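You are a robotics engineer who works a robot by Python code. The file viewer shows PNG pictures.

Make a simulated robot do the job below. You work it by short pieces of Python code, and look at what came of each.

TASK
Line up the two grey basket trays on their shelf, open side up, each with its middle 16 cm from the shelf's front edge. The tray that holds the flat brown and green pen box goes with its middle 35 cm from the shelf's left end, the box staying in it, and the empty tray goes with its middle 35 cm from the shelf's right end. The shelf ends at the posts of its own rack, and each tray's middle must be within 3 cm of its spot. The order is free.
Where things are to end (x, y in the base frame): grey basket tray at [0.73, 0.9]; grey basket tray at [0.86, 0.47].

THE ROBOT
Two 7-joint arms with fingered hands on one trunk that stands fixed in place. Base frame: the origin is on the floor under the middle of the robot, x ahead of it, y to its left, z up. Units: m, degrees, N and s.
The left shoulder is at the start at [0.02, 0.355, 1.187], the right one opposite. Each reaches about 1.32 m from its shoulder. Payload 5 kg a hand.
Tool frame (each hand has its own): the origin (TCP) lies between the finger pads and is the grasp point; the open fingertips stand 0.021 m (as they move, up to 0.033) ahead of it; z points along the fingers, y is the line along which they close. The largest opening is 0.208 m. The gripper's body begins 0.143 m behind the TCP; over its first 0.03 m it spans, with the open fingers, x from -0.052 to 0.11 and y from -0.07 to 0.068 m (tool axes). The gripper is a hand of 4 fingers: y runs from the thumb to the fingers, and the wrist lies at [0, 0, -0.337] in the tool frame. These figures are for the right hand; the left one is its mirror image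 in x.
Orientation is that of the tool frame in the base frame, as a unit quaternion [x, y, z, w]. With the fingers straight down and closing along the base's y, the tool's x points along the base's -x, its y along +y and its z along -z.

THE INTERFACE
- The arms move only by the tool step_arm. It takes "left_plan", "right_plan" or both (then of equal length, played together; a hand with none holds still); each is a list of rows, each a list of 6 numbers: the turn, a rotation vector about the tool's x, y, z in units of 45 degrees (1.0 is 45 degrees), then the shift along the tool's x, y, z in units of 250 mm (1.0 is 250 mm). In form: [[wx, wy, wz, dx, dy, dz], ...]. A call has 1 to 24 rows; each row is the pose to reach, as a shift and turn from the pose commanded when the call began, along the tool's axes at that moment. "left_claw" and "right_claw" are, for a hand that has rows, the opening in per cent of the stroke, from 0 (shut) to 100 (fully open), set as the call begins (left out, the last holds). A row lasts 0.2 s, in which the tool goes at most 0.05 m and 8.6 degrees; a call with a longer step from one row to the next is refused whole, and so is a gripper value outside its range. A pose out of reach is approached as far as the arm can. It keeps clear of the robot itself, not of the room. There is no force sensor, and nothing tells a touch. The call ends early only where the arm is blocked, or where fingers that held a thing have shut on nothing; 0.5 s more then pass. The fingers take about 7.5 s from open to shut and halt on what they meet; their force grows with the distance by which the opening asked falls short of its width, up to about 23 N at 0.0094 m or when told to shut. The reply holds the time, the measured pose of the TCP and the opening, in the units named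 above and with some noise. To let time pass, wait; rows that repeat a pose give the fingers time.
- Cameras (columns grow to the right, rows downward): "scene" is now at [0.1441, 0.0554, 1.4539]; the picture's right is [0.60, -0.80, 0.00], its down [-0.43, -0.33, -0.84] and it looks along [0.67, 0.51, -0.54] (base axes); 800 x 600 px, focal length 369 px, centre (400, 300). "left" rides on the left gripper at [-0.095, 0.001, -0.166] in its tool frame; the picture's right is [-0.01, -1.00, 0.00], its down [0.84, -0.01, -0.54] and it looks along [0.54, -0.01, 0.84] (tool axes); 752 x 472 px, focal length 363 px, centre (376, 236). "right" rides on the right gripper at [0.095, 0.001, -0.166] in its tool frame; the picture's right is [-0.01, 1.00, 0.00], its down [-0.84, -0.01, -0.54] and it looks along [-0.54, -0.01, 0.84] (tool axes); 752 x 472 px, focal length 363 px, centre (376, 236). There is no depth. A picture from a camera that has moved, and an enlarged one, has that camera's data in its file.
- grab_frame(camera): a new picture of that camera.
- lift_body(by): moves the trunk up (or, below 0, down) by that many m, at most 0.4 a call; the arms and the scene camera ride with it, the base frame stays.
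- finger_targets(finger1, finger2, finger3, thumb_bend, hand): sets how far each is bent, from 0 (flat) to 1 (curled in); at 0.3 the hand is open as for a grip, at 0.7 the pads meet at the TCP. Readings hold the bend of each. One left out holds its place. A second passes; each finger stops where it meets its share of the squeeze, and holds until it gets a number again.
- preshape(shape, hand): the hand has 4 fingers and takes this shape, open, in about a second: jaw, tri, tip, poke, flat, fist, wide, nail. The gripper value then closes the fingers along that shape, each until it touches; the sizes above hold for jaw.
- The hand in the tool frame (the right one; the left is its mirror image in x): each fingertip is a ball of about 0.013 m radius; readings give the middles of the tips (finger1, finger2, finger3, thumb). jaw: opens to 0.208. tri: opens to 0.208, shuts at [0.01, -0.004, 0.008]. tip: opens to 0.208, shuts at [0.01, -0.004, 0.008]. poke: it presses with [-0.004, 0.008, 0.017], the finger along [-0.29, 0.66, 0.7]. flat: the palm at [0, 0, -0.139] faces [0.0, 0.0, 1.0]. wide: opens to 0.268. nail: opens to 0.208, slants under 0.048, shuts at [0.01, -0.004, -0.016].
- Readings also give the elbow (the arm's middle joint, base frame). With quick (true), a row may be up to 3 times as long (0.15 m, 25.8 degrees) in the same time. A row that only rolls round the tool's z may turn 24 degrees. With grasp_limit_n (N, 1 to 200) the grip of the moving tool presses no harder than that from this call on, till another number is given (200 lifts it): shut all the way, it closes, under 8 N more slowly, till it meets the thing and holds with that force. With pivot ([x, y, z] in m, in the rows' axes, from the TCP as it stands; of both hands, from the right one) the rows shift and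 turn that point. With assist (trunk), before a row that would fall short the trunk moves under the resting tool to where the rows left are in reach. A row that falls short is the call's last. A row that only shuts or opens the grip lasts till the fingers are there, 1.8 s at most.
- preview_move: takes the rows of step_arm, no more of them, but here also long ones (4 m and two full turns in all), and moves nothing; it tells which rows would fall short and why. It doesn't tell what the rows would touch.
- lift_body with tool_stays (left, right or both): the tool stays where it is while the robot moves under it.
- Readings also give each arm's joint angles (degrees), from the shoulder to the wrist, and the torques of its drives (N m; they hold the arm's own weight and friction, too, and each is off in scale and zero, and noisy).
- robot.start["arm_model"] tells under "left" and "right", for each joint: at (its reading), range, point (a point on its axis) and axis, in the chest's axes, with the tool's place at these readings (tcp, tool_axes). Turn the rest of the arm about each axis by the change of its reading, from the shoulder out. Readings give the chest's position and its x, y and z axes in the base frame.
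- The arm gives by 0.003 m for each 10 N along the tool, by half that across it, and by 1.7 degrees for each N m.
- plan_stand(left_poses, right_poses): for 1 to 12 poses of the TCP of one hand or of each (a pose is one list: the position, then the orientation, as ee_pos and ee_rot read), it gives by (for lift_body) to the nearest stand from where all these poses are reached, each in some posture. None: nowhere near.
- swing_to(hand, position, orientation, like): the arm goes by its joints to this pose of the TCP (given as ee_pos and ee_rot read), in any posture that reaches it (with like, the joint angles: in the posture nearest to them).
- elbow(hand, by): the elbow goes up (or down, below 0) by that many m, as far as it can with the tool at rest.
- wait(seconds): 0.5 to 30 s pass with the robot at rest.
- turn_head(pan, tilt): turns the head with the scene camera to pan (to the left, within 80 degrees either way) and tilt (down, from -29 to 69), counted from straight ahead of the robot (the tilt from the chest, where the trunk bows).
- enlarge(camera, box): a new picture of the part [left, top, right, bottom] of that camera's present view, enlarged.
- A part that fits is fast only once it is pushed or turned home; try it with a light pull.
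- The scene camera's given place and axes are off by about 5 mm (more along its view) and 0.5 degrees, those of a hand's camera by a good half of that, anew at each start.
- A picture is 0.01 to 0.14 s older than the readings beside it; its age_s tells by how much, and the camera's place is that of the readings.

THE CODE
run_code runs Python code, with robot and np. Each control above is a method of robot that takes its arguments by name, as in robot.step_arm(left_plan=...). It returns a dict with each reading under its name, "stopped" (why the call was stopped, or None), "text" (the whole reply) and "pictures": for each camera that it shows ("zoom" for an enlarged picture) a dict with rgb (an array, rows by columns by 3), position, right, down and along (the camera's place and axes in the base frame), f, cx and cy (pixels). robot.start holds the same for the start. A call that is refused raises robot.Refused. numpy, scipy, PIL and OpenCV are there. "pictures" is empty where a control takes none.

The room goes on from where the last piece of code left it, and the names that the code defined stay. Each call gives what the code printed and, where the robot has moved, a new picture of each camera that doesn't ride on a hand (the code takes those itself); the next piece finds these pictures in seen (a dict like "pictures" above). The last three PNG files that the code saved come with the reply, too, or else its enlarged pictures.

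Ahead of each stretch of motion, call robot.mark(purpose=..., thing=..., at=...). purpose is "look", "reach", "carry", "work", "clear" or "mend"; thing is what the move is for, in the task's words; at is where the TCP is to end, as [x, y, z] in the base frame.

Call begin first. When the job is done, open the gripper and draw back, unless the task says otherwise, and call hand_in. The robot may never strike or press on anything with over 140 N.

Request:
begin()

```text
The code runs in /workdir/runs/start0.
time: 0.0
left_ee_pos: [0.367, 0.6656, 1.149]
left_ee_rot: [-0.324, 0.946, -0.001, 0.0]
left_opening: 0.208
left_shape: jaw
left_bend: [0.3, 0.3, 0.3, 0.3]
left_fingertips: [[-0.0298, 0.1172, 0.0072], [0.0298, 0.1167, 0.008], [0.029, -0.1172, 0.0077], [-0.0289, -0.1165, 0.0087]]
left_joint angles: [42.7, 100.0, -8.7, 120.4, -64.3, 114.7, -20.7]
left_joint torques: [18.14, 33.17, 18.71, -11.4, 0.06, -0.05, -0.07]
left_elbow: [-0.0067, 0.8582, 1.2699]
right_ee_pos: [0.5497, 0.1572, 1.1489]
right_ee_rot: [-0.322, 0.947, 0.0, 0.0]
right_opening: 0.2081
right_shape: jaw
right_bend: [0.3, 0.3, 0.3, 0.3]
right_fingertips: [[0.0287, 0.1158, 0.0088], [-0.029, 0.1159, 0.0091], [-0.0293, -0.1164, 0.0094], [0.0292, -0.1162, 0.0091]]
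right_joint angles: [124.9, -1.9, -96.6, 80.8, -54.4, 88.8, 132.6]
right_joint torques: [51.1, 18.45, 24.33, -14.06, -0.78, -0.05, -0.06]
right_elbow: [0.4391, -0.3012, 1.4732]
trunk travel left (down, up): [-0.565, 0.056]
chest position: [0.0001, 0.0002, 1.1878]
chest axes: [[1.0, 0.0, -0.0011], [0.0, 1.0, 0.0], [0.0011, 0.0, 1.0]]
head pan, tilt: [36.9, 32.8]
at 0 s; pictures: scene
```

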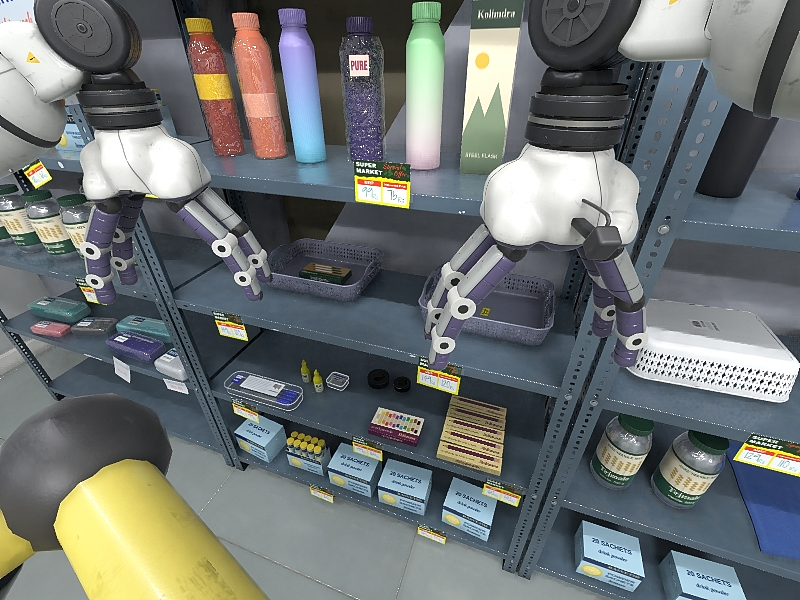

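```python
from PIL import Image
import json
S=robot.start
print({k:(v if k not in('pictures','text') else '') for k,v in S.items()})
def save(p,name):
    Image.fromarray(p['rgb']).save(name)
def info(p): return {k:v for k,v in p.items() if k!='rgb'}
sc=S['pictures']['scene']; print(info(sc))
save(sc,'s0.png')
L0=robot.grab_frame(camera='left')['pictures']['left']; R0=robot.grab_frame(camera='right')['pictures']['right']
print(info(L0),info(R0))
z=robot.enlarge(camera='scene',box=[150,180,650,420])['pictures']['zoom']; print(info(z))
save(z,'z0.png');save(L0,'l0.png');save(R0,'r0.png')
```

```text
{'stopped': None, 'text': '', 'time': 0.0, 'left_ee_pos': [0.367, 0.6656, 1.149], 'left_ee_rot': [-0.324, 0.946, -0.001, 0.0], 'left_opening': 0.208, 'left_shape': 'jaw', 'left_bend': [0.3, 0.3, 0.3, 0.3], 'left_fingertips': [[-0.0298, 0.1172, 0.0072], [0.0298, 0.1167, 0.008], [0.029, -0.1172, 0.0077], [-0.0289, -0.1165, 0.0087]], 'left_joint angles': [42.7, 100.0, -8.7, 120.4, -64.3, 114.7, -20.7], 'left_joint torques': [18.14, 33.17, 18.71, -11.4, 0.06, -0.05, -0.07], 'left_elbow': [-0.0067, 0.8582, 1.2699], 'right_ee_pos': [0.5497, 0.1572, 1.1489], 'right_ee_rot': [-0.322, 0.947, 0.0, 0.0], 'right_opening': 0.2081, 'right_shape': 'jaw', 'right_bend': [0.3, 0.3, 0.3, 0.3], 'right_fingertips': [[0.0287, 0.1158, 0.0088], [-0.029, 0.1159, 0.0091], [-0.0293, -0.1164, 0.0094], [0.0292, -0.1162, 0.0091]], 'right_joint angles': [124.9, -1.9, -96.6, 80.8, -54.4, 88.8, 132.6], 'right_joint torques': [51.1, 18.45, 24.33, -14.06, -0.78, -0.05, -0.06], 'right_elbow': [0.4391, -0.3012, 1.4732], 'trunk travel left (down, up)': [-0.565, 0.056], 'chest position': [0.0001, 0.0002, 1.1878], 'chest axes': [[1.0, 0.0, -0.0011], [0.0, 1.0, 0.0], [0.0011, 0.0, 1.0]], 'head pan, tilt': [36.9, 32.8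], 'pictures': '', 'arm_model': {'left': {'at': [42.69, 100.03, -8.68, 120.4, -64.28, 114.66, -20.66], 'range': [[-66.0, 170.0], [-23.0, 147.0], [-147.0, 147.0], [2.0, 144.0], [-164.0, 164.0], [-115.0, 115.0], [-172.0, 172.0]], 'point': [[0.02, 0.2686, 0.0], [0.02, 0.3553, 0.0], [0.002, 0.5059, 0.0196], [-0.0094, 0.8581, 0.0861], [0.1188, 0.8186, 0.1639], [0.3662, 0.6665, 0.2979], [0.3663, 0.6665, 0.2429]], 'axis': [[0.0, -1.0, 0.0], [0.735, 0.0, 0.678], [0.1181, -0.9847, -0.1281], [0.5491, 0.1722, -0.8178], [-0.7734, 0.4755, -0.4192], [0.5236, 0.8519, 0.0004], [-0.002, 0.0008, 1.0]], 'slides': [False, False, False, False, False, False, False], 'tcp': [0.3668, 0.6662, -0.0392], 'tool_axes': [[-0.7905, -0.6124, -0.0011], [-0.6124, 0.7905, -0.0018], [0.002, -0.0008, -1.0]]}, 'right': {'at': [124.91, -1.92, -96.62, 80.83, -54.4, 88.79, 132.58], 'range': [[-66.0, 170.0], [-23.0, 147.0], [-147.0, 147.0], [2.0, 144.0], [-164.0, 164.0], [-115.0, 115.0], [-172.0, 172.0]], 'point': [[0.02, -0.2686, 0.0], [0.02, -0.3553, 0.0], [0.1453, -0.3502, 0.0874], [0.4392, -0.3013, 0.2872], [0.4944, -0.1576, 0.3057], [0.5484, 0.1576, 0.299], [0.5485, 0.1576, 0.244]], 'axis': [[0.0, -1.0, 0.0], [0.5722, 0.0, -0.8201], [0.8196, 0.0336, 0.5719], [-0.5716, 0.1152, 0.8124], [0.1688, 0.9854, -0.021], [-0.9856, 0.1688, -0.0008], [0.0008, -0.0001, -1.0]], 'slides': [False, False, False, False, False, False, False], 'tcp': [0.5487, 0.1576, -0.0382], 'tool_axes': [[-0.7913, -0.6115, -0.0006], [-0.6115, 0.7913, -0.0006], [0.0008, -0.0001, -1.0]]}}}
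{'position': array([0.1441, 0.0554, 1.4539]), 'right': array([ 0.601 , -0.7992,  0.    ]), 'down': array([-0.4334, -0.3259, -0.8402]), 'along': array([ 0.6715,  0.505 , -0.5422]), 'f': 368.7, 'cx': 400.0, 'cy': 300.0, 'age_s': 0.037}
{'position': array([0.4411, 0.7253, 1.3141]), 'right': array([ 0.6233, -0.7819,  0.0009]), 'down': array([-0.6594, -0.525 ,  0.5383]), 'along': array([-0.4204, -0.3361, -0.8428]), 'f': 363.1, 'cx': 376.0, 'cy': 236.0, 'age_s': 0.033} {'position': array([0.4727, 0.1005, 1.3157]), 'right': array([-0.5997,  0.8002, -0.0016]), 'down': array([0.6739, 0.5062, 0.5382]), 'along': array([ 0.4315,  0.3216, -0.8428]), 'f': 363.1, 'cx': 376.0, 'cy': 236.0, 'age_s': 0.051}
{'position': array([0.1441, 0.0554, 1.4539]), 'right': array([ 0.601 , -0.7992,  0.    ]), 'down': array([-0.4334, -0.3259, -0.8402]), 'along': array([ 0.6715,  0.505 , -0.5422]), 'f': 589.9, 'cx': 400.0, 'cy': 300.0, 'age_s': 0.037}
at 0 s; pictures: z0.png, l0.png, r0.png
```

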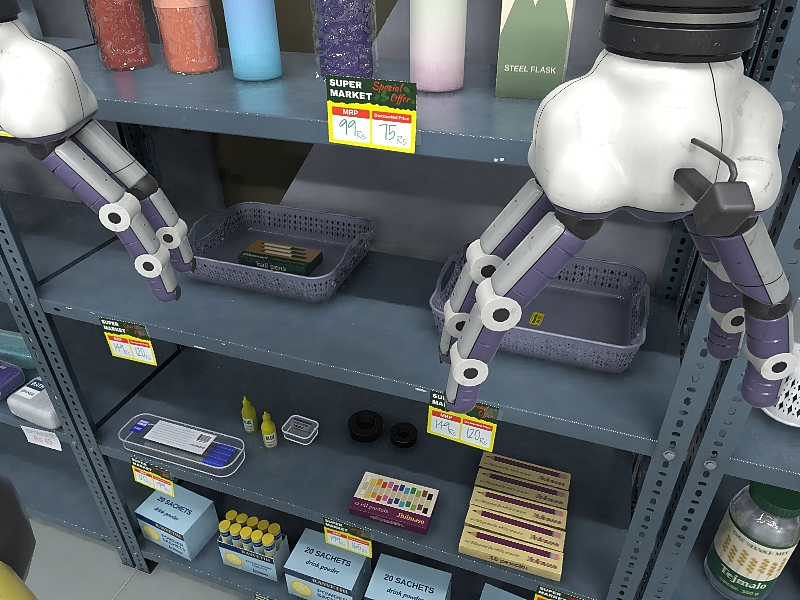

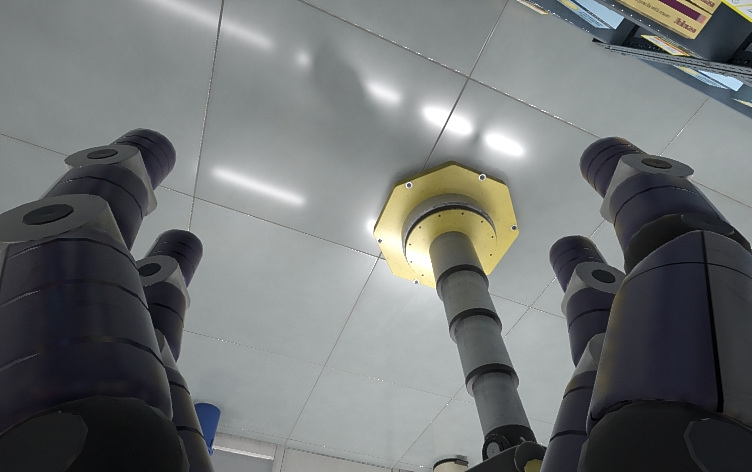

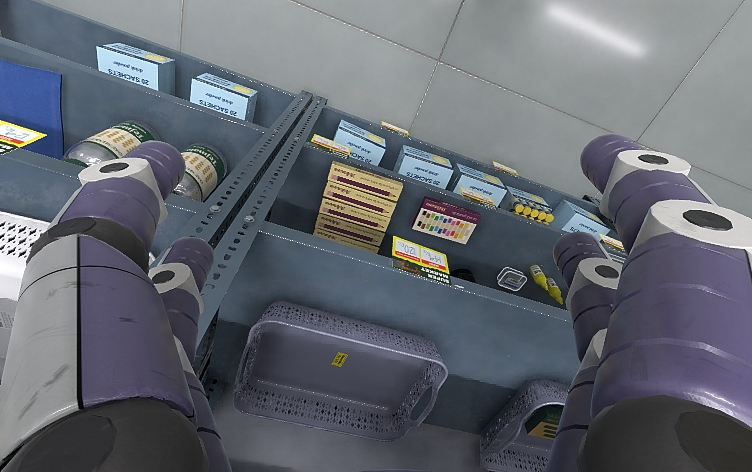

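```python
def zoom(cam,box,name):
    z=robot.enlarge(camera=cam,box=box)['pictures']['zoom']; save(z,name); print(name,z['rgb'].shape,z['f'],z['cx'],z['cy']); return z
zA=zoom('scene',[240,200,400,320],'zA.png')
zB=zoom('scene',[410,240,590,375],'zB.png')
zC=zoom('right',[200,260,500,460],'zC.png')
```

```text
zA.png (600, 800, 3) 1843.6 800.0 500.0
zB.png (600, 800, 3) 1638.7 -44.4 266.7
zC.png (472, 752, 3) 856.9 437.4 -56.6
at 0 s; pictures: zA.png, zB.png, zC.png
```

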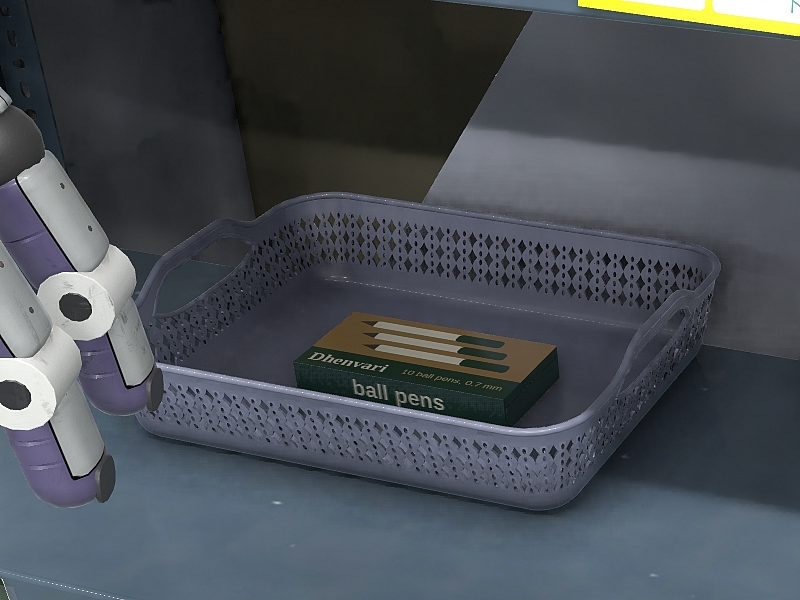

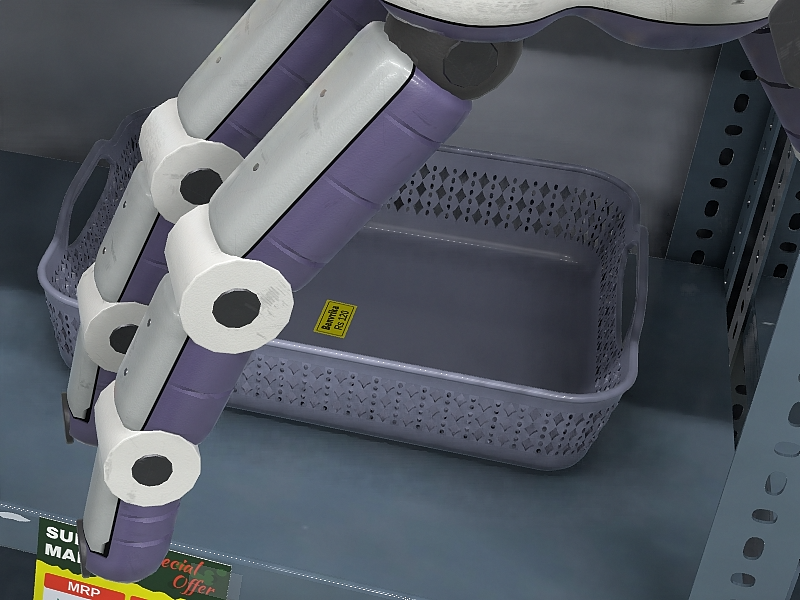

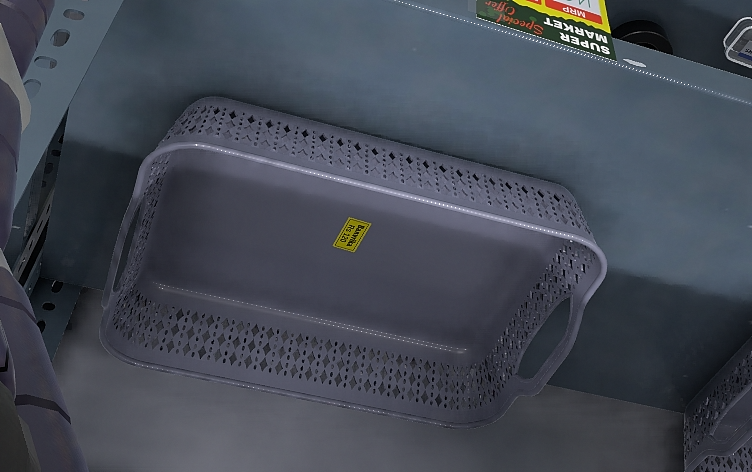

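```python
np.set_printoptions(precision=4,suppress=True)
def ray(p,u,v):
    d=np.array(p['along'])+np.array(p['right'])*(u-p['cx'])/p['f']+np.array(p['down'])*(v-p['cy'])/p['f']
    return np.array(p['position']),d/np.linalg.norm(d)
def tri(*obs):
    A=np.zeros((3,3));b=np.zeros(3);rs=[]
    for p,u,v in obs:
        o,d=ray(p,u,v);M=np.eye(3)-np.outer(d,d);A+=M;b+=M@o;rs.append((o,M))
    x=np.linalg.solve(A,b)
    return x,[round(float(np.linalg.norm(M@(x-o))),4) for o,M in rs]
def atz(p,u,v,z):
    o,d=ray(p,u,v);return o+d*(z-o[2])/d[2]
def proj(p,X):
    d=np.asarray(X)-np.array(p['position']);w=d@np.array(p['along'])
    return np.stack([p['cx']+p['f']*(d@np.array(p['right']))/w,p['cy']+p['f']*(d@np.array(p['down']))/w],-1)
print('sticker',tri((zB,337,319),(zC,352,235)))
print('label tl',tri((zB,39,517),(zC,615,60)))
print('white spot',tri((zB,14,517),(zC,635,63)))
print('glint',tri((zB,567,258),(zC,161,287)))
zD=zoom('scene',[120,230,300,365],'zD.png')
zE=zoom('scene',[480,310,660,445],'zE.png')
zF=zoom('right',[180,160,420,310],'zF.png')
```

```text
sticker (array([0.9275, 0.3603, 0.8971]), [0.0027, 0.0027])
label tl (array([0.7047, 0.4227, 0.8651]), [0.0028, 0.0028])
white spot (array([0.6985, 0.4352, 0.8639]), [0.0038, 0.0038])
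glint (array([1.0178, 0.2605, 0.9325]), [0.0028, 0.0028])
zD.png (600, 800, 3) 1638.7 1244.4 311.1
zE.png (600, 800, 3) 1638.7 -355.6 -44.4
zF.png (472, 752, 3) 1137.7 614.1 239.1
at 0 s; pictures: zD.png, zE.png, zF.png
```

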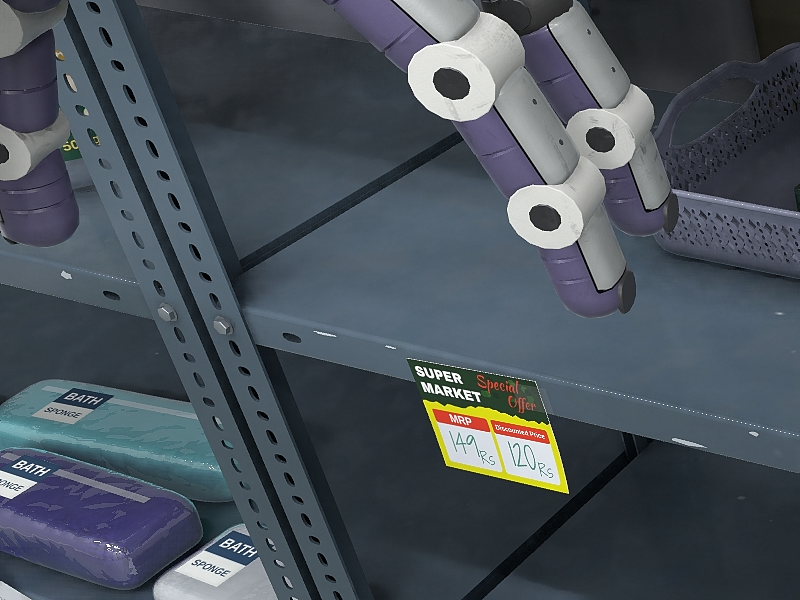

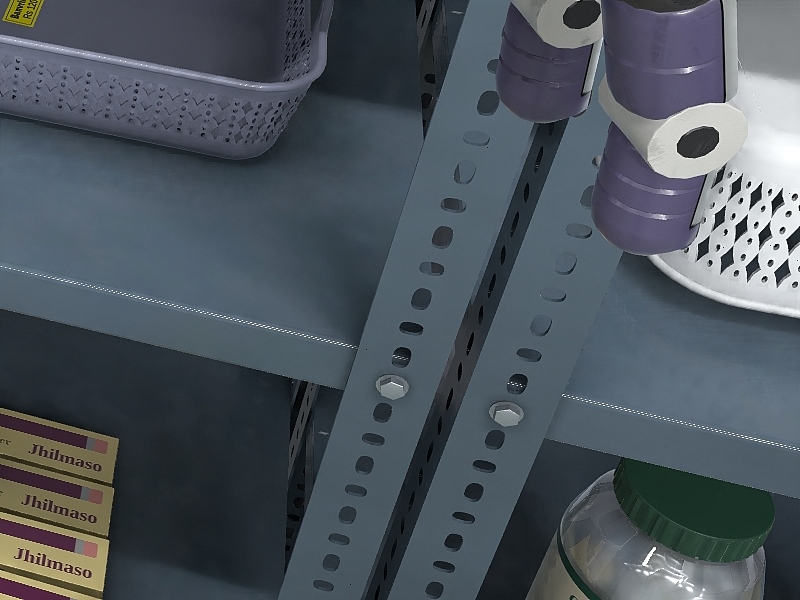

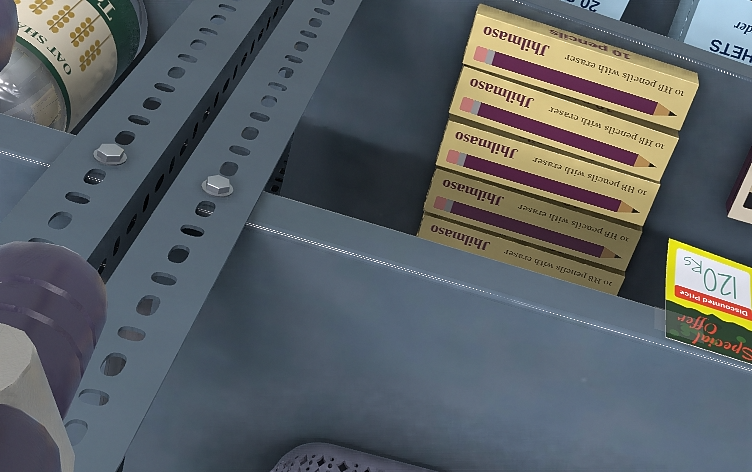

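```python
print('bolt',tri((zE,392,387),(zF,217,186)))
print('bolt2',tri((zE,506,413),(zF,110,153)))
print('edge/post',tri((zE,356,347),(zF,247,223)))
print('edge/post bottom',tri((zE,344,390),(zF,264,191)))
print('edge/post2',tri((zE,563,395),(zF,49,163)))
for z in (0.85,0.86,0.87,0.88,0.89):
    a=atz(zE,356,347,z);b=atz(zD,243,305,z);c=atz(zD,800,437,z);d=atz(zE,0,265,z)
    a2=atz(zF,247,223,z); e=atz(zC,752,105,z)
    u=(b-a)/np.linalg.norm(b-a); n=np.array([u[1],-u[0],0])
    print(z,a,a2,b,np.linalg.norm(b-a),np.degrees(np.arctan2(n[1],n[0])),[(round((q-a)@n,4)) for q in(c,d,a2,e)],[( round((np.array([*t,z])-a)@n,3),round((np.array([*t,z])-a)@u,3)) for t in([0.73,0.9],[0.86,0.47])])
```

```text
bolt (array([0.8013, 0.1046, 0.8495]), [0.006, 0.006])
bolt2 (array([0.8167, 0.0566, 0.8487]), [0.0063, 0.0063])
edge/post (array([0.7982, 0.1244, 0.8671]), [0.0058, 0.0058])
edge/post bottom (array([0.7972, 0.1239, 0.8389]), [0.0063, 0.0063])
edge/post2 (array([0.829 , 0.0378, 0.8619]), [0.0062, 0.0062])
0.85 [0.818  0.1205 0.85  ] [0.8099 0.1313 0.85  ] [0.4867 1.1696 0.85  ] 1.1001407912686727 17.523795514495806 [np.float64(-0.0024), np.float64(-0.0005), np.float64(-0.0044), np.float64(0.0016)] [(np.float64(0.151), np.float64(0.77)), (np.float64(0.145), np.float64(0.321))]
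0.86 [0.8068 0.1194 0.86  ] [0.8027 0.1307 0.86  ] [0.4811 1.1512 0.86  ] 1.0819235236536922 17.523795514495816 [np.float64(-0.0024), np.float64(-0.0005), np.float64(-0.0006), np.float64(0.0054)] [(np.float64(0.162), np.float64(0.767)), (np.float64(0.156), np.float64(0.318))]
0.87 [0.7957 0.1184 0.87  ] [0.7955 0.13   0.87  ] [0.4754 1.1327 0.87  ] 1.0637062560387116 17.523795514495802 [np.float64(-0.0023), np.float64(-0.0004), np.float64(0.0033), np.float64(0.0091)] [(np.float64(0.173), np.float64(0.765)), (np.float64(0.167), np.float64(0.316))]
0.88 [0.7845 0.1173 0.88  ] [0.7882 0.1293 0.88  ] [0.4697 1.1143 0.88  ] 1.0454889884237313 17.52379551449581 [np.float64(-0.0023), np.float64(-0.0004), np.float64(0.0072), np.float64(0.0128)] [(np.float64(0.184), np.float64(0.763)), (np.float64(0.178), np.float64(0.314))]
0.89 [0.7733 0.1162 0.89  ] [0.781  0.1287 0.89  ] [0.464  1.0958 0.89  ] 1.0272717208087507 17.523795514495802 [np.float64(-0.0022), np.float64(-0.0004), np.float64(0.011), np.float64(0.0166)] [(np.float64(0.195), np.float64(0.76)), (np.float64(0.189), np.float64(0.311))]
at 0 s; pictures: none, as the robot has not moved
```

```python
import cv2
ZS=0.86
th=np.radians(17.4)
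n=np.array([np.cos(th),np.sin(th),0]);u=np.array([-np.sin(th),np.cos(th),0]);ez=np.array([0,0,1.])
O=np.array([0.8058,0.1194,0])
def W(a,b,z): return O+a*n+b*u+z*ez     # depth, lateral(left), height
def Sh(X): X=np.asarray(X)-O; return np.array([X@n,X@u,X[2]])
def atn(p,uu,v,a):
    o,d=ray(p,uu,v); t=(a-(o-O)@n)/(d@n); return o+t*d
z0=z=robot.enlarge(camera='scene',box=[150,180,650,420])['pictures']['zoom']
for nm,pt in dict(top=(200,103),top2=(520,141),bot=(200,124),bot2=(520,166),lab_bl=(329,143),lab_br=(414,153),lab_tl=(326,77)).items():
    print(nm,Sh(atn(z0,*pt,0)))
print('back',Sh(atz(zB,665,258,ZS)),Sh(atz(zA,790,358,ZS)),Sh(atz(zC,683,412,ZS)),Sh(atz(zC,80,287,ZS)))
def rect(p,z,a0=-0.05,a1=0.45,b0=-0.1,b1=1.15,res=0.001):
    A=np.arange(a1,a0,-res);B=np.arange(b1,b0,-res)
    BB,AA=np.meshgrid(B,A)
    X=O+AA[...,None]*n+BB[...,None]*u+z*ez
    uv=proj(p,X).astype(np.float32)
    im=cv2.remap(p['rgb'],uv[...,0],uv[...,1],cv2.INTER_LINEAR)
    return im
for zr in (0.92,0.925,0.93,0.935):
    print(zr,'B front',Sh(atz(zB,275,342,zr)),Sh(atz(zB,560,397,zr)),'back',Sh(atz(zB,445,146,zr)),Sh(atz(zB,590,169,zr)))
    print(zr,'C front',Sh(atz(zC,545,231,zr)),Sh(atz(zC,205,147,zr)),'back',Sh(atz(zC,450,424,zr)),Sh(atz(zC,140,364,zr)))
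print('B bottom',Sh(atz(zB,230,408,ZS)),Sh(atz(zB,540,470,ZS)),'C bottom',Sh(atz(zC,550,181,ZS)),Sh(atz(zC,222,97,ZS)))
zG=zoom('scene',[150,100,470,340],'zG.png')
```

```text
top [-0.      0.6434  1.2534]
top2 [-0.     0.227  1.248]
bot [0.     0.6494 1.2256]
bot2 [-0.      0.2239  1.2197]
lab_bl [0.     0.4614 1.2204]
lab_br [-0.      0.3501  1.2203]
lab_tl [-0.      0.4596  1.299 ]
back [ 0.3869 -0.0022  0.86  ] [0.381  0.5102 0.86  ] [0.3796 0.5814 0.86  ] [0.3789 0.007  0.86  ]
0.92 B front [0.1156 0.2187 0.92  ] [0.1161 0.0659 0.92  ] back [0.3824 0.1513 0.92  ] [0.382  0.0577 0.92  ]
0.92 C front [0.1142 0.315  0.92  ] [0.1123 0.0755 0.92  ] back [0.3704 0.3373 0.92  ] [0.3702 0.0739 0.92  ]
0.925 B front [0.1085 0.2179 0.925 ] [0.1089 0.0665 0.925 ] back [0.3728 0.1511 0.925 ] [0.3724 0.0584 0.925 ]
0.925 C front [0.1087 0.3121 0.925 ] [0.1068 0.0756 0.925 ] back [0.3616 0.3341 0.925 ] [0.3614 0.074  0.925 ]
0.93 B front [0.1013 0.2172 0.93  ] [0.1018 0.0672 0.93  ] back [0.3631 0.151  0.93  ] [0.3627 0.0592 0.93  ]
0.93 C front [0.1032 0.3091 0.93  ] [0.1013 0.0756 0.93  ] back [0.3528 0.3308 0.93  ] [0.3527 0.0741 0.93  ]
0.935 B front [0.0941 0.2164 0.935 ] [0.0946 0.0679 0.935 ] back [0.3534 0.1509 0.935 ] [0.353  0.0599 0.935 ]
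0.935 C front [0.0976 0.3062 0.935 ] [0.0958 0.0757 0.935 ] back [0.3441 0.3276 0.935 ] [0.3439 0.0742 0.935 ]
B bottom [0.126  0.2408 0.86  ] [0.1282 0.0656 0.86  ] C bottom [0.1261 0.331  0.86  ] [0.1249 0.0763 0.86  ]
zG.png (600, 800, 3) 921.8 625.0 500.0
at 0 s; pictures: zG.png
```

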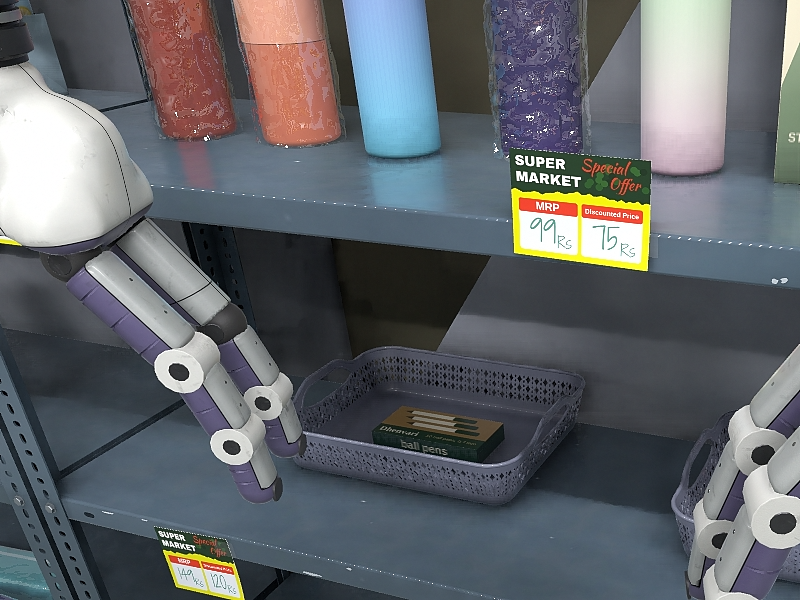

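```python
def rectg(p,z,a0=-0.05,a1=0.45,b0=-0.1,b1=1.15,res=0.001,gain=1.6):
    im=np.clip(rect(p,z,a0,a1,b0,b1,res)*gain,0,255).astype(np.uint8).copy()
    for a in np.arange(np.ceil(a0/0.05)*0.05,a1,0.05):
        y=int(round((a1-a)/res)); ov=im.copy(); cv2.line(ov,(0,y),(im.shape[1],y),(255,255,0),1); im=cv2.addWeighted(ov,0.35,im,0.65,0); cv2.putText(im,'%.2f'%a,(2,y-2),0,0.4,(255,255,0),1)
    for b in np.arange(np.ceil(b0/0.05)*0.05,b1,0.05):
        x=int(round((b1-b)/res)); ov=im.copy(); cv2.line(ov,(x,0),(x,im.shape[0]),(255,255,0),1); im=cv2.addWeighted(ov,0.35,im,0.65,0); cv2.putText(im,'%.2f'%b,(x+2,12),0,0.4,(255,255,0),1)
    return im
Image.fromarray(rectg(zA,0.93,0.0,0.45,0.5,1.05,0.0006)).save('rA.png')
Image.fromarray(rectg(zB,0.93,0.0,0.45,-0.05,0.5,0.0006)).save('rB.png')
Image.fromarray(rectg(zC,0.93,0.0,0.45,-0.05,0.5,0.0006)).save('rC.png')
```

```text
at 0 s; pictures: rA.png, rB.png, rC.png
```

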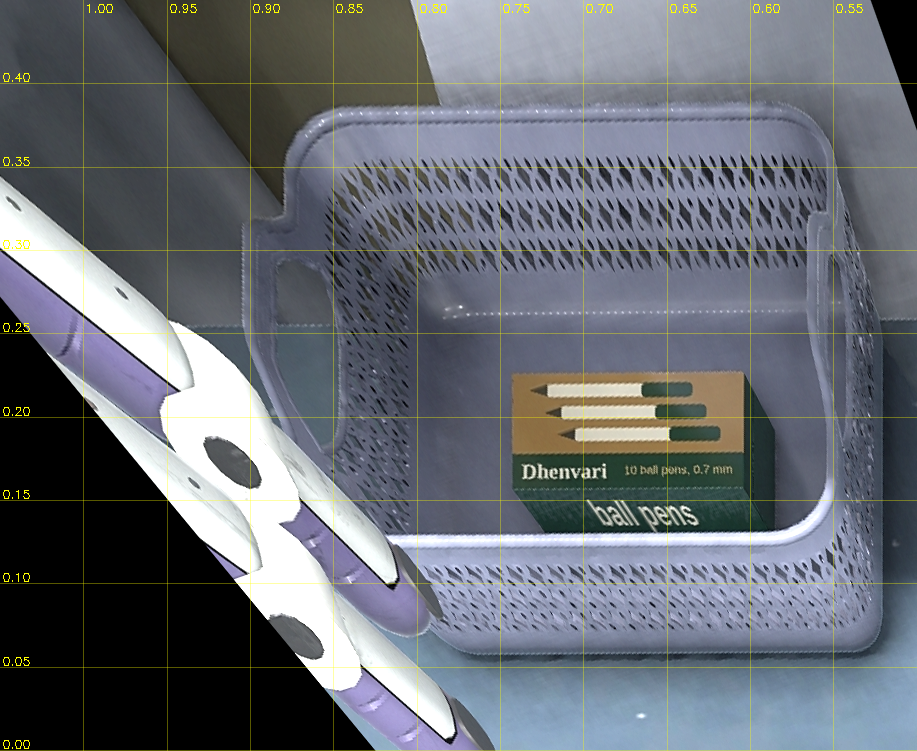

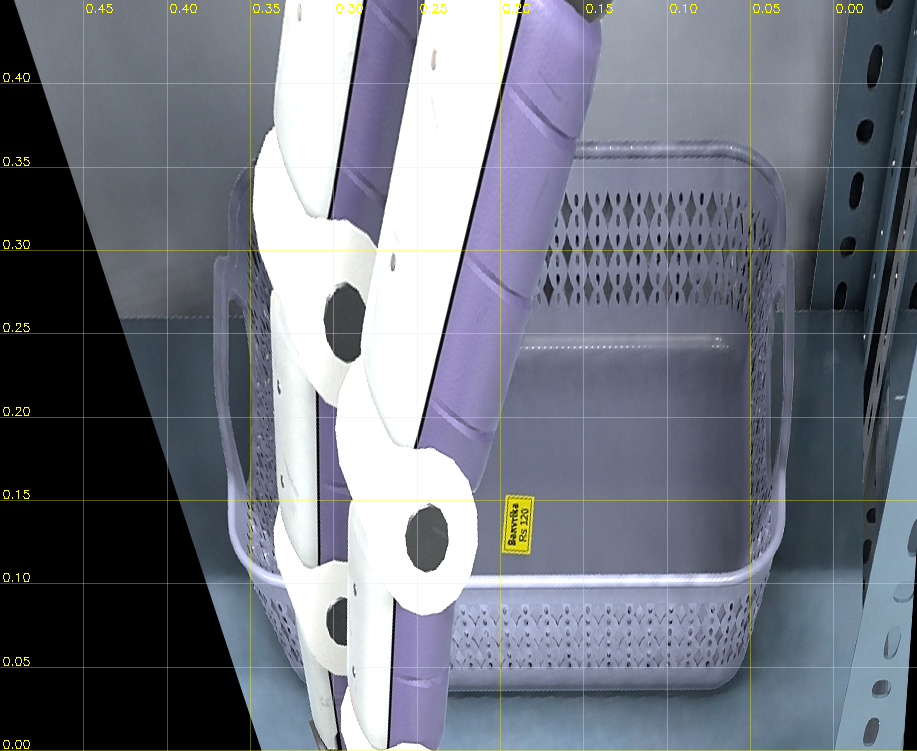

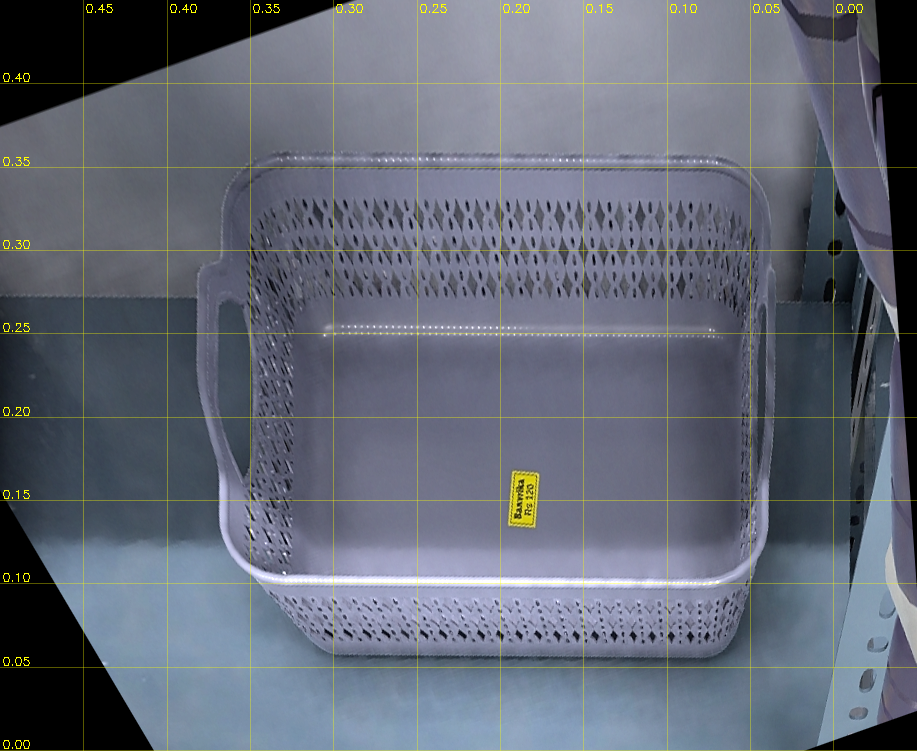

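```python
from scipy.spatial.transform import Rotation as Rot, Slerp
st=dict(S)
def pose(h,s=None):
    s=s or st
    return np.array(s[h+'_ee_pos']),Rot.from_quat(s[h+'_ee_rot'])
p,R=pose('right')
def attool(pic,uu,v,x,p,R):
    o,d=ray(pic,uu,v);o=R.inv().apply(o-p);d=R.inv().apply(d);return o+d*(x-o[0])/d[0]
for nm,pt,x in [('base',(470,55),0.043),('mid',(236,308),0.045),('dist',(152,470),0.045),('tip',(128,542),0.029)]:
    print(nm,attool(zB,*pt,x,p,R))
for nm,pt in [('flangeL',(527,120)),('flangeR',(628,120)),('wristL',(528,20)),('wristR',(640,10)),('palmL',(482,205)),('palmR',(639,205))]:
    print(nm,attool(sc,*pt,0,p,R))
def Rg(tilt,sgn):
    t=np.radians(tilt); zt=np.sin(t)*n-np.cos(t)*ez; yt=sgn*(np.cos(t)*n+np.sin(t)*ez)
    return Rot.from_matrix(np.stack([np.cross(yt,zt),yt,zt],1))
def rows(p0,R0,poses):
    return [[*((R0.inv()*R).as_rotvec()/np.radians(45)).tolist(),*(R0.inv().apply(p-p0)/0.25).tolist()] for p,R in poses]
for h,g,e in (('left',(0.128,0.715),(0.036,0.77)),('right',(0.104,0.2),(0.034,0.315))):
    p,R=pose(h);print(h,Sh(p))
    for sgn in(-1,1):
        Rt=Rg(42,sgn)
        ps=[(W(g[0]-0.05,g[1],0.99),Rt),(W(*g,0.912),Rt),(W(*e,0.912),Rt),(W(e[0]-0.03,e[1],0.98),Rt),(W(-0.12,e[1],1.05),Rt)]
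        r=robot.preview_move(**{h+'_plan':rows(p,R,ps)})
        print(sgn,np.degrees((R.inv()*Rt).magnitude()),r['text'])
```

```text
base [ 0.043   0.045  -0.1421]
mid [ 0.045   0.0927 -0.0737]
dist [ 0.045   0.1103 -0.0213]
tip [0.029  0.1129 0.019 ]
flangeL [ 0.      0.0424 -0.259 ]
flangeR [ 0.     -0.0536 -0.2589]
wristL [ 0.      0.0557 -0.3345]
wristR [-0.     -0.0358 -0.3411]
palmL [ 0.      0.0752 -0.1772]
palmR [-0.     -0.0931 -0.1766]
left [-0.2554  0.6524  1.149 ]
-1 79.85146765151138 every row is in reach
left fingertips at the last pose, as now bent (base frame): [[0.375, 0.822, 0.965], [0.392, 0.767, 0.965], [0.558, 0.819, 1.121], [0.541, 0.874, 1.121]]
1 115.65950186184101 every row is in reach
left fingertips at the last pose, as now bent (base frame): [[0.558, 0.819, 1.121], [0.541, 0.874, 1.121], [0.375, 0.822, 0.965], [0.392, 0.767, 0.965]]
right [-0.2331  0.1127  1.1489]
-1 80.10003587161385 right hand would fall short: row 2, 3, 4, 5 (row 2: the arm would meet the robot's body; short by 0.012 m and 0.0 degrees; no clear posture reaches the last pose from here; it does with the tool turned by [11.0, 3.0, 10.0] degrees about the base axes; with assist the robot looks for a place from which the rows are in reach)
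right fingertips at the last pose, as now bent (base frame): [[0.528, 0.333, 0.965], [0.511, 0.388, 0.965], [0.675, 0.44, 1.121], [0.692, 0.385, 1.122]]
1 115.39039276641758 right hand would fall short: row 1, 2, 3, 4, 5 (row 1: the arm would meet the robot's body; short by 0.164 m and 56.0 degrees; no clear posture reaches the last pose from here; it does with the tool turned by [4.0, 12.0, 7.0] degrees about the base axes; with assist the robot looks for a place from which the rows are in reach)
right fingertips at the last pose, as now bent (base frame): [[0.675, 0.44, 1.121], [0.692, 0.385, 1.121], [0.528, 0.333, 0.965], [0.509, 0.388, 0.966]]
at 0 s; pictures: scene
```

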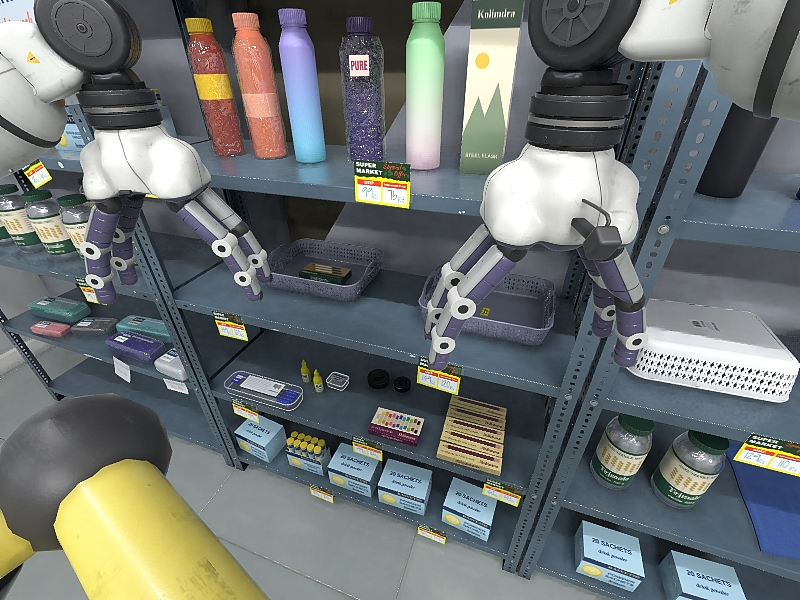

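```python
def P7(p,R): return [*np.asarray(p).tolist(),*R.as_quat().tolist()]
Rt=Rg(42,-1)
for gu in (0.2,0.15,0.11):
    g=(0.104,gu);e=(0.034,gu+0.115)
    ps=[(W(g[0]-0.03,g[1],0.98),Rt),(W(*g,0.912),Rt),(W(*e,0.912),Rt),(W(e[0]-0.02,e[1],0.97),Rt),(W(-0.12,e[1]-0.1,1.05),Rt)]
    r=robot.plan_stand(right_poses=[P7(*x) for x in ps]); print(gu,r['text'])
    p,R=pose('right')
    r=robot.preview_move(right_plan=rows(p,R,ps)); print(r['text'].split('\n')[0])
g=(0.104,0.2);e=(0.034,0.315)
ps=[(W(g[0]-0.03,g[1],0.98),Rt),(W(*g,0.912),Rt),(W(*e,0.912),Rt),(W(e[0]-0.02,e[1],0.97),Rt),(W(-0.12,e[1]+0.1,1.05),Rt)]
p,R=pose('left')
r=robot.preview_move(left_plan=rows(p,R,ps)); print(r['text'].split('\n')[0]); print(r.keys())
```

```text
0.2 by: None
right hand would fall short: row 2, 3, 4, 5 (row 2: the arm would meet the robot's body; short by 0.011 m and 0.0 degrees; another posture of the arm reaches the last pose; with assist the robot looks for a place from which the rows are in reach)
0.15 by: None
right hand would fall short: row 3, 4 (row 3: the arm would meet the robot's body; short by 0.044 m and 0.0 degrees; another posture of the arm reaches the last pose; with assist the robot looks for a place from which the rows are in reach)
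0.11 by: 0.0
every row is in reach
left hand would fall short: row 5 (row 5: joint 4 at its end (1 is at the shoulder); short by 0.031 m and 0.0 degrees; the last pose is in reach with the trunk moved by -0.1 m; with assist the robot looks for a place from which the rows are in reach)
dict_keys(['stopped', 'text', 'left hand would fall short', 'left fingertips at the last pose, as now bent (base frame)', 'pictures'])
at 0 s; pictures: scene
```

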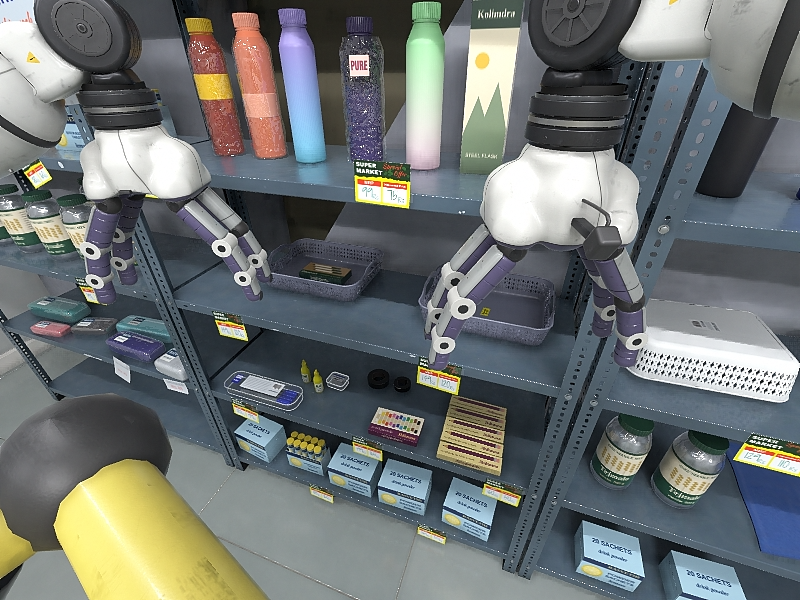

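```python
def upd(r):
    global st
    st={**st,**{k:v for k,v in r.items() if k!='pictures'}}
    return r
def show(h='left'):
    p,R=pose(h)
    print('t',st['time'],'stopped',st.get('stopped'),'Sh',Sh(p),'open',st[h+'_opening'],'bend',st[h+'_bend'],'\n q',st[h+'_joint angles'],'\n tq',st[h+'_joint torques'],'elbow',Sh(st[h+'_elbow']))
    print(' tips',[Sh(p+R.apply(t)) for t in st[h+'_fingertips']])
def bez(P,s):
    P=[np.asarray(x,float) for x in P]
    while len(P)>1: P=[(1-s)*a+s*b for a,b in zip(P[:-1],P[1:])]
    return P[0]
def ease(t): return t*t*(3-2*t)
def path(P,R0,R1,N,rend=1.0):
    sl=Slerp([0,1],Rot.concatenate([R0,R1]))
    return [(bez(P,ease(i/N)),sl(ease(min(1,i/N/rend)))) for i in range(1,N+1)]
def spheres(op):
    y=op/2+0.013; k=op/0.208
    s=[((0,0,-0.337),0.075),((0,0,-0.26),0.055),((0,0,-0.18),0.085),((-0.095,0,-0.166),0.025)]
    for x in(-0.029,0.029):
        for sg in(-1,1):
            s+=[((x,sg*y,0.008+0.048*k*(1-k)),0.013),((x,sg*(0.038+0.074*k),-0.011-0.01*k),0.016),((x,sg*(0.064+0.03*k),-0.062-0.012*k),0.016)]
    return s
def boxd(q,lo,hi): return np.linalg.norm(np.maximum(np.maximum(np.array(lo)-q,q-np.array(hi)),0))
OB={'upper':((-0.004,-0.04,1.22),(0.38,1.12,1.6)),'shelf':((0,-0.04,0.83),(0.38,1.12,0.862)),'postL':((-0.003,1.08,0),(0.04,1.2,2)),'postR':((-0.003,-0.1,0),(0.04,0.0,2))}
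def clear(ps,ops,extra={}):
    out={}
    for (p,R),op in zip(ps,ops):
        for c,r in spheres(op):
            q=Sh(p+R.apply(c))
            for k,(lo,hi) in {**OB,**extra}.items():
                out[k]=min(out.get(k,9),round(float(boxd(q,lo,hi)-r),3))
    return out
def steps(p,R,ps):
    a=[(p,R)]+ps
    return max(np.linalg.norm(x[0]-y[0]) for x,y in zip(a[:-1],a[1:])),max(np.degrees((x[1].inv()*y[1]).magnitude()) for x,y in zip(a[:-1],a[1:]))
p,R=pose('left')
RG=Rg(42,-1)
pre=W(0.095,0.76,0.985)
ps=path([p,W(-0.08,0.74,1.03),pre],R,RG,24,0.95)
print(steps(p,R,ps),clear(ps,np.linspace(0.208,0.08,24),{'tray':((0.12,0.55,0.86),(0.38,0.88,0.945))}))
print(clear([(W(0.128,0.76,0.914),RG)],[0.035]))
print(robot.preview_move(left_plan=rows(p,R,ps))['text'])
```

```text
(np.float64(0.025266892391305543), np.float64(5.249613207071288)) {'upper': 0.015, 'shelf': 0.058, 'postL': 0.2, 'postR': 0.57, 'tray': 0.038}
{'upper': 0.034, 'shelf': 0.008, 'postL': 0.2, 'postR': 0.675}
every row is in reach
left fingertips at the last pose, as now bent (base frame): [[0.583, 0.877, 0.9], [0.6, 0.822, 0.9], [0.766, 0.873, 1.057], [0.749, 0.929, 1.057]]
at 0 s; pictures: scene
```

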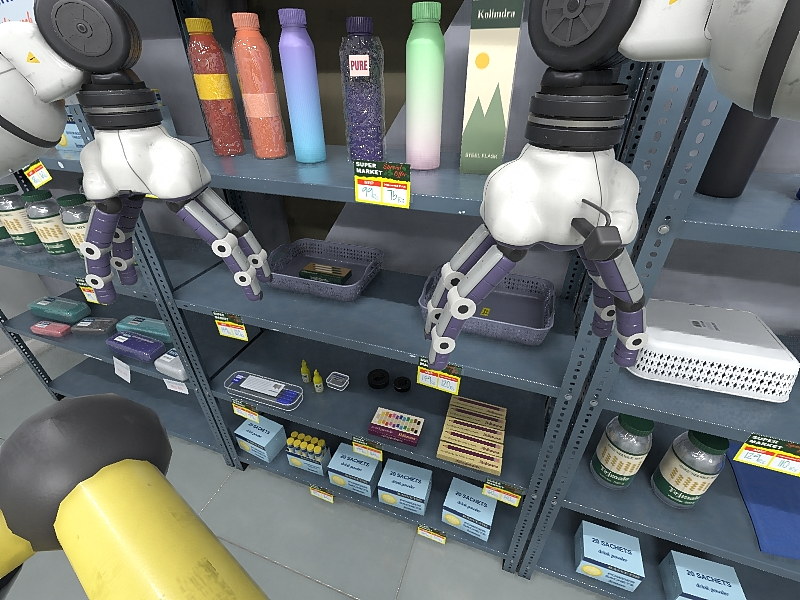

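```python
cmd={'left':pose('left')}
def go(ps,h='left',**kw):
    p,R=cmd[h]
    r=upd(robot.step_arm(**{h+'_plan':rows(p,R,ps)},**kw))
    cmd[h]=ps[-1]
    if r['stopped']: print(r['text'])
    show(h); pm,Rm=pose(h); print(' err',pm-ps[-1][0],np.degrees((Rm.inv()*ps[-1][1]).magnitude()))
    return r
pre=W(0.075,0.76,0.975)
p,R=cmd['left']
ps=path([p,W(-0.11,0.74,1.01),pre],R,RG,24,0.92)
print(steps(p,R,ps),clear(ps,np.linspace(0.208,0.1,24),{'tray':((0.12,0.55,0.86),(0.38,0.88,0.945))}))
robot.mark(purpose='reach',thing='grey basket tray that holds the pen box',at=W(0.128,0.76,0.914).tolist())
r=go(ps,left_claw=18)
print(r['pictures'].keys())
L1=robot.grab_frame(camera='left')['pictures']['left'];save(L1,'l1.png')
z1=zoom('scene',[180,180,420,360],'z1.png')
```

```text
(np.float64(0.024358459067973265), np.float64(5.411565237348107)) {'upper': 0.034, 'shelf': 0.041, 'postL': 0.202, 'postR': 0.57, 'tray': 0.044}
t 5.2 stopped None Sh [0.0769 0.7606 0.9732] open 0.0367 bend [0.63, 0.63, 0.63, 0.63] 
 q [44.8, 104.0, -48.8, 112.0, -107.5, 48.0, 40.0] 
 tq [23.19, 38.62, 28.01, -6.76, -1.5, -2.71, 0.02] elbow [-0.5776  0.9543  1.2741]
 tips [array([0.0599, 0.7893, 0.9452]), array([0.0597, 0.7319, 0.9461]), array([0.1054, 0.7315, 0.9879]), array([0.1054, 0.7892, 0.9882])]
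 err [ 0.0016  0.0011 -0.0018] 0.10810870840286708
dict_keys([])
z1.png (600, 800, 3) 1229.1 733.3 400.0
at 5 s; pictures: scene, l1.png, z1.png
```

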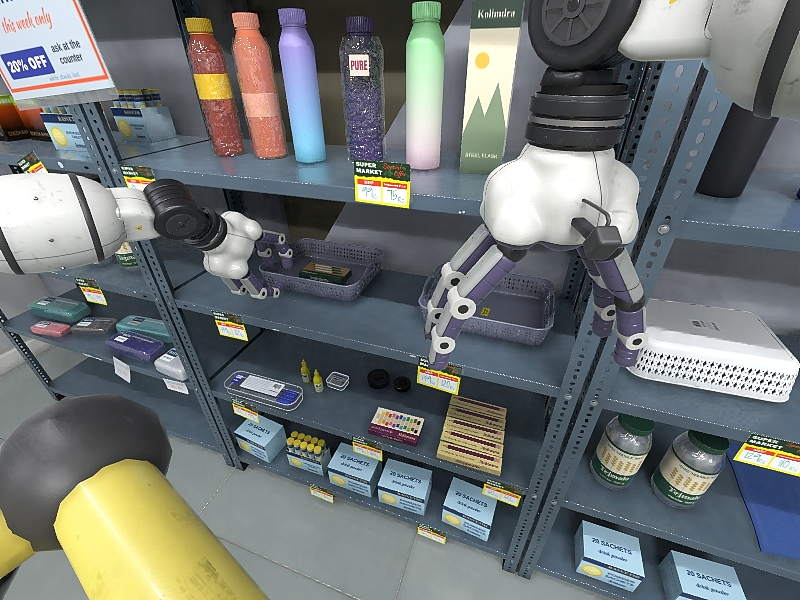

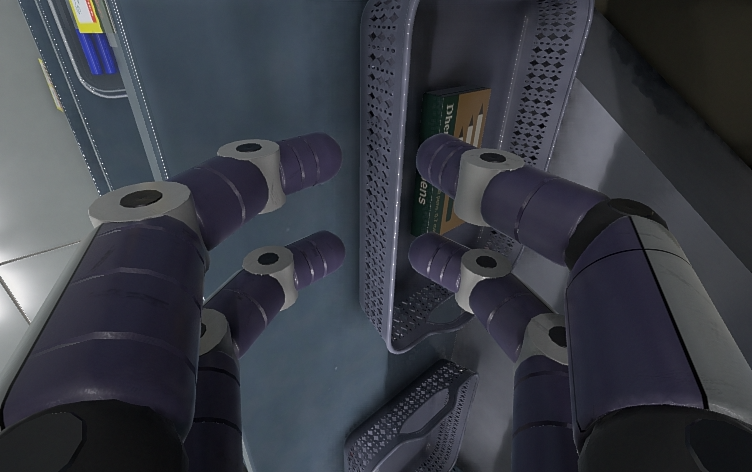

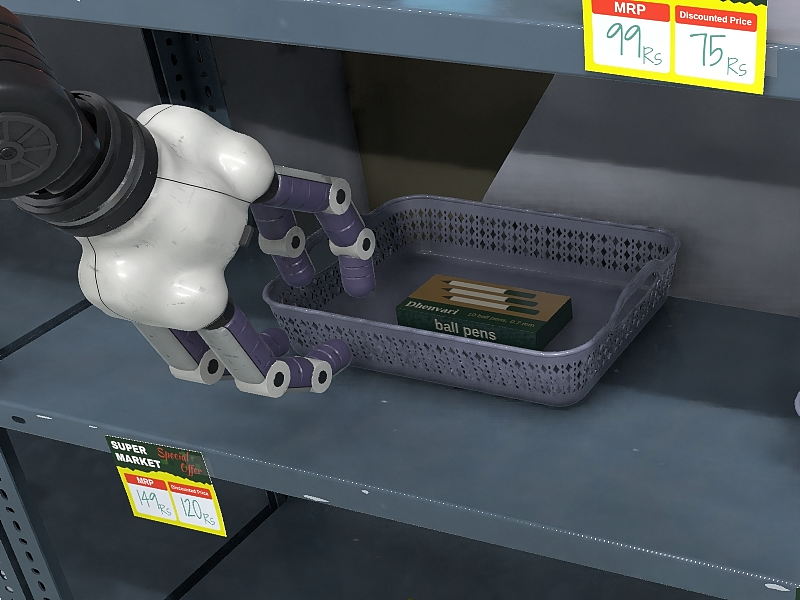

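```python
zL=zoom('left',[300,0,620,200],'zL.png')
zL2=zoom('left',[280,260,600,460],'zL2.png')
print(Sh(L1['position']))
def line_nz(obs):
    # lines parallel to u: intersect rays in the (n,z) plane
    A=[];b=[]
    for pic,uu,v in obs:
        o,d=ray(pic,uu,v);o=Sh(o);d=np.array([d@n,d[2]]);d/=np.linalg.norm(d);m=np.array([-d[1],d[0]]);A.append(m);b.append(m@o[[0,2]])
    return np.linalg.lstsq(np.array(A),np.array(b),rcond=None)[0]
print('box TL',tri((zA,352,312),(L1,491,89)),Sh(tri((zA,352,312),(L1,491,89))[0]))
print('box FL',tri((zA,293,361),(L1,443,95)),Sh(tri((zA,293,361),(L1,443,95))[0]))
for zz in (0.925,0.93,0.935):
    print(zz,'rim L',Sh(atz(L1,407,60,zz)),Sh(atz(L1,393,280,zz)),'scene',Sh(atz(zA,180,372,zz)),Sh(atz(zA,500,429,zz)),'back',Sh(atz(L1,575,72,zz)),Sh(atz(zA,400,201,zz)))
for zz in (0.855,0.86,0.865):
    print(zz,'edge L',Sh(atz(L1,113,0,zz)),Sh(atz(L1,166,178,zz)),'scene',Sh(atz(z1,80,429,zz)),Sh(atz(z1,400,493,zz)))
p,R=pose('left')
tips=[p+R.apply(t) for t in st['left_fingertips']]
print(proj(L1,tips),proj(z1,tips))
for nm,pt,x in [('mid',(140,199),-0.045),('dist',(248,148),-0.043),('dist2',(492,158),-0.043)]:
    print(nm,attool(L1,*pt,x,p,R),Sh(p+R.apply(attool(L1,*pt,x,p,R))))
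```

```text
zL.png (472, 752, 3) 853.3 178.6 554.6
zL2.png (472, 752, 3) 853.3 225.6 -55.4
[-0.0348  0.8546  1.0951]
box TL (array([0.8477, 0.9585, 0.894 ]), [0.0032, 0.0032]) [0.2909 0.7882 0.894 ]
box FL (array([0.7823, 0.9407, 0.8907]), [0.003, 0.003]) [0.2232 0.7907 0.8907]
0.925 rim L [0.1446 0.8258 0.925 ] [0.1428 0.6526 0.925 ] scene [0.1307 0.8042 0.925 ] [0.1348 0.5947 0.925 ] back [0.4057 0.7968 0.925 ] [0.3945 0.8078 0.925 ]
0.93 rim L [0.1394 0.8267 0.93  ] [0.1376 0.6586 0.93  ] scene [0.1234 0.7979 0.93  ] [0.1273 0.5904 0.93  ] back [0.3928 0.7985 0.93  ] [0.3846 0.8014 0.93  ]
0.935 rim L [0.1341 0.8275 0.935 ] [0.1323 0.6645 0.935 ] scene [0.116  0.7916 0.935 ] [0.1199 0.5861 0.935 ] back [0.3798 0.8002 0.935 ] [0.3747 0.7951 0.935 ]
0.855 edge L [0.0106 0.854  0.855 ] [0.0092 0.762  0.855 ] scene [-0.0092  0.9649  0.855 ] [0.0042 0.6533 0.855 ]
0.86 edge L [0.0097 0.854  0.86  ] [0.0083 0.7639 0.86  ] scene [-0.0146  0.958   0.86  ] [-0.0013  0.649   0.86  ]
0.865 edge L [0.0087 0.8541 0.865 ] [0.0073 0.7658 0.865 ] scene [-0.02    0.9511  0.865 ] [-0.0067  0.6447  0.865 ]
[[314.259  157.1045]
 [322.2349 251.759 ]
 [427.9395 254.2826]
 [439.2266 160.4058]] [[279.1712 334.8006]
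 [337.6772 345.5915]
 [361.7706 275.8221]
 [302.9468 265.0305]]
mid [-0.045   0.0695 -0.0701] [-0.0218  0.8054  0.9788]
dist [-0.043   0.0534 -0.0192] [0.0242 0.8035 0.9517]
dist2 [-0.043  -0.0457 -0.0267] [0.0929 0.8037 1.0236]
at 5 s; pictures: zL.png, zL2.png
```

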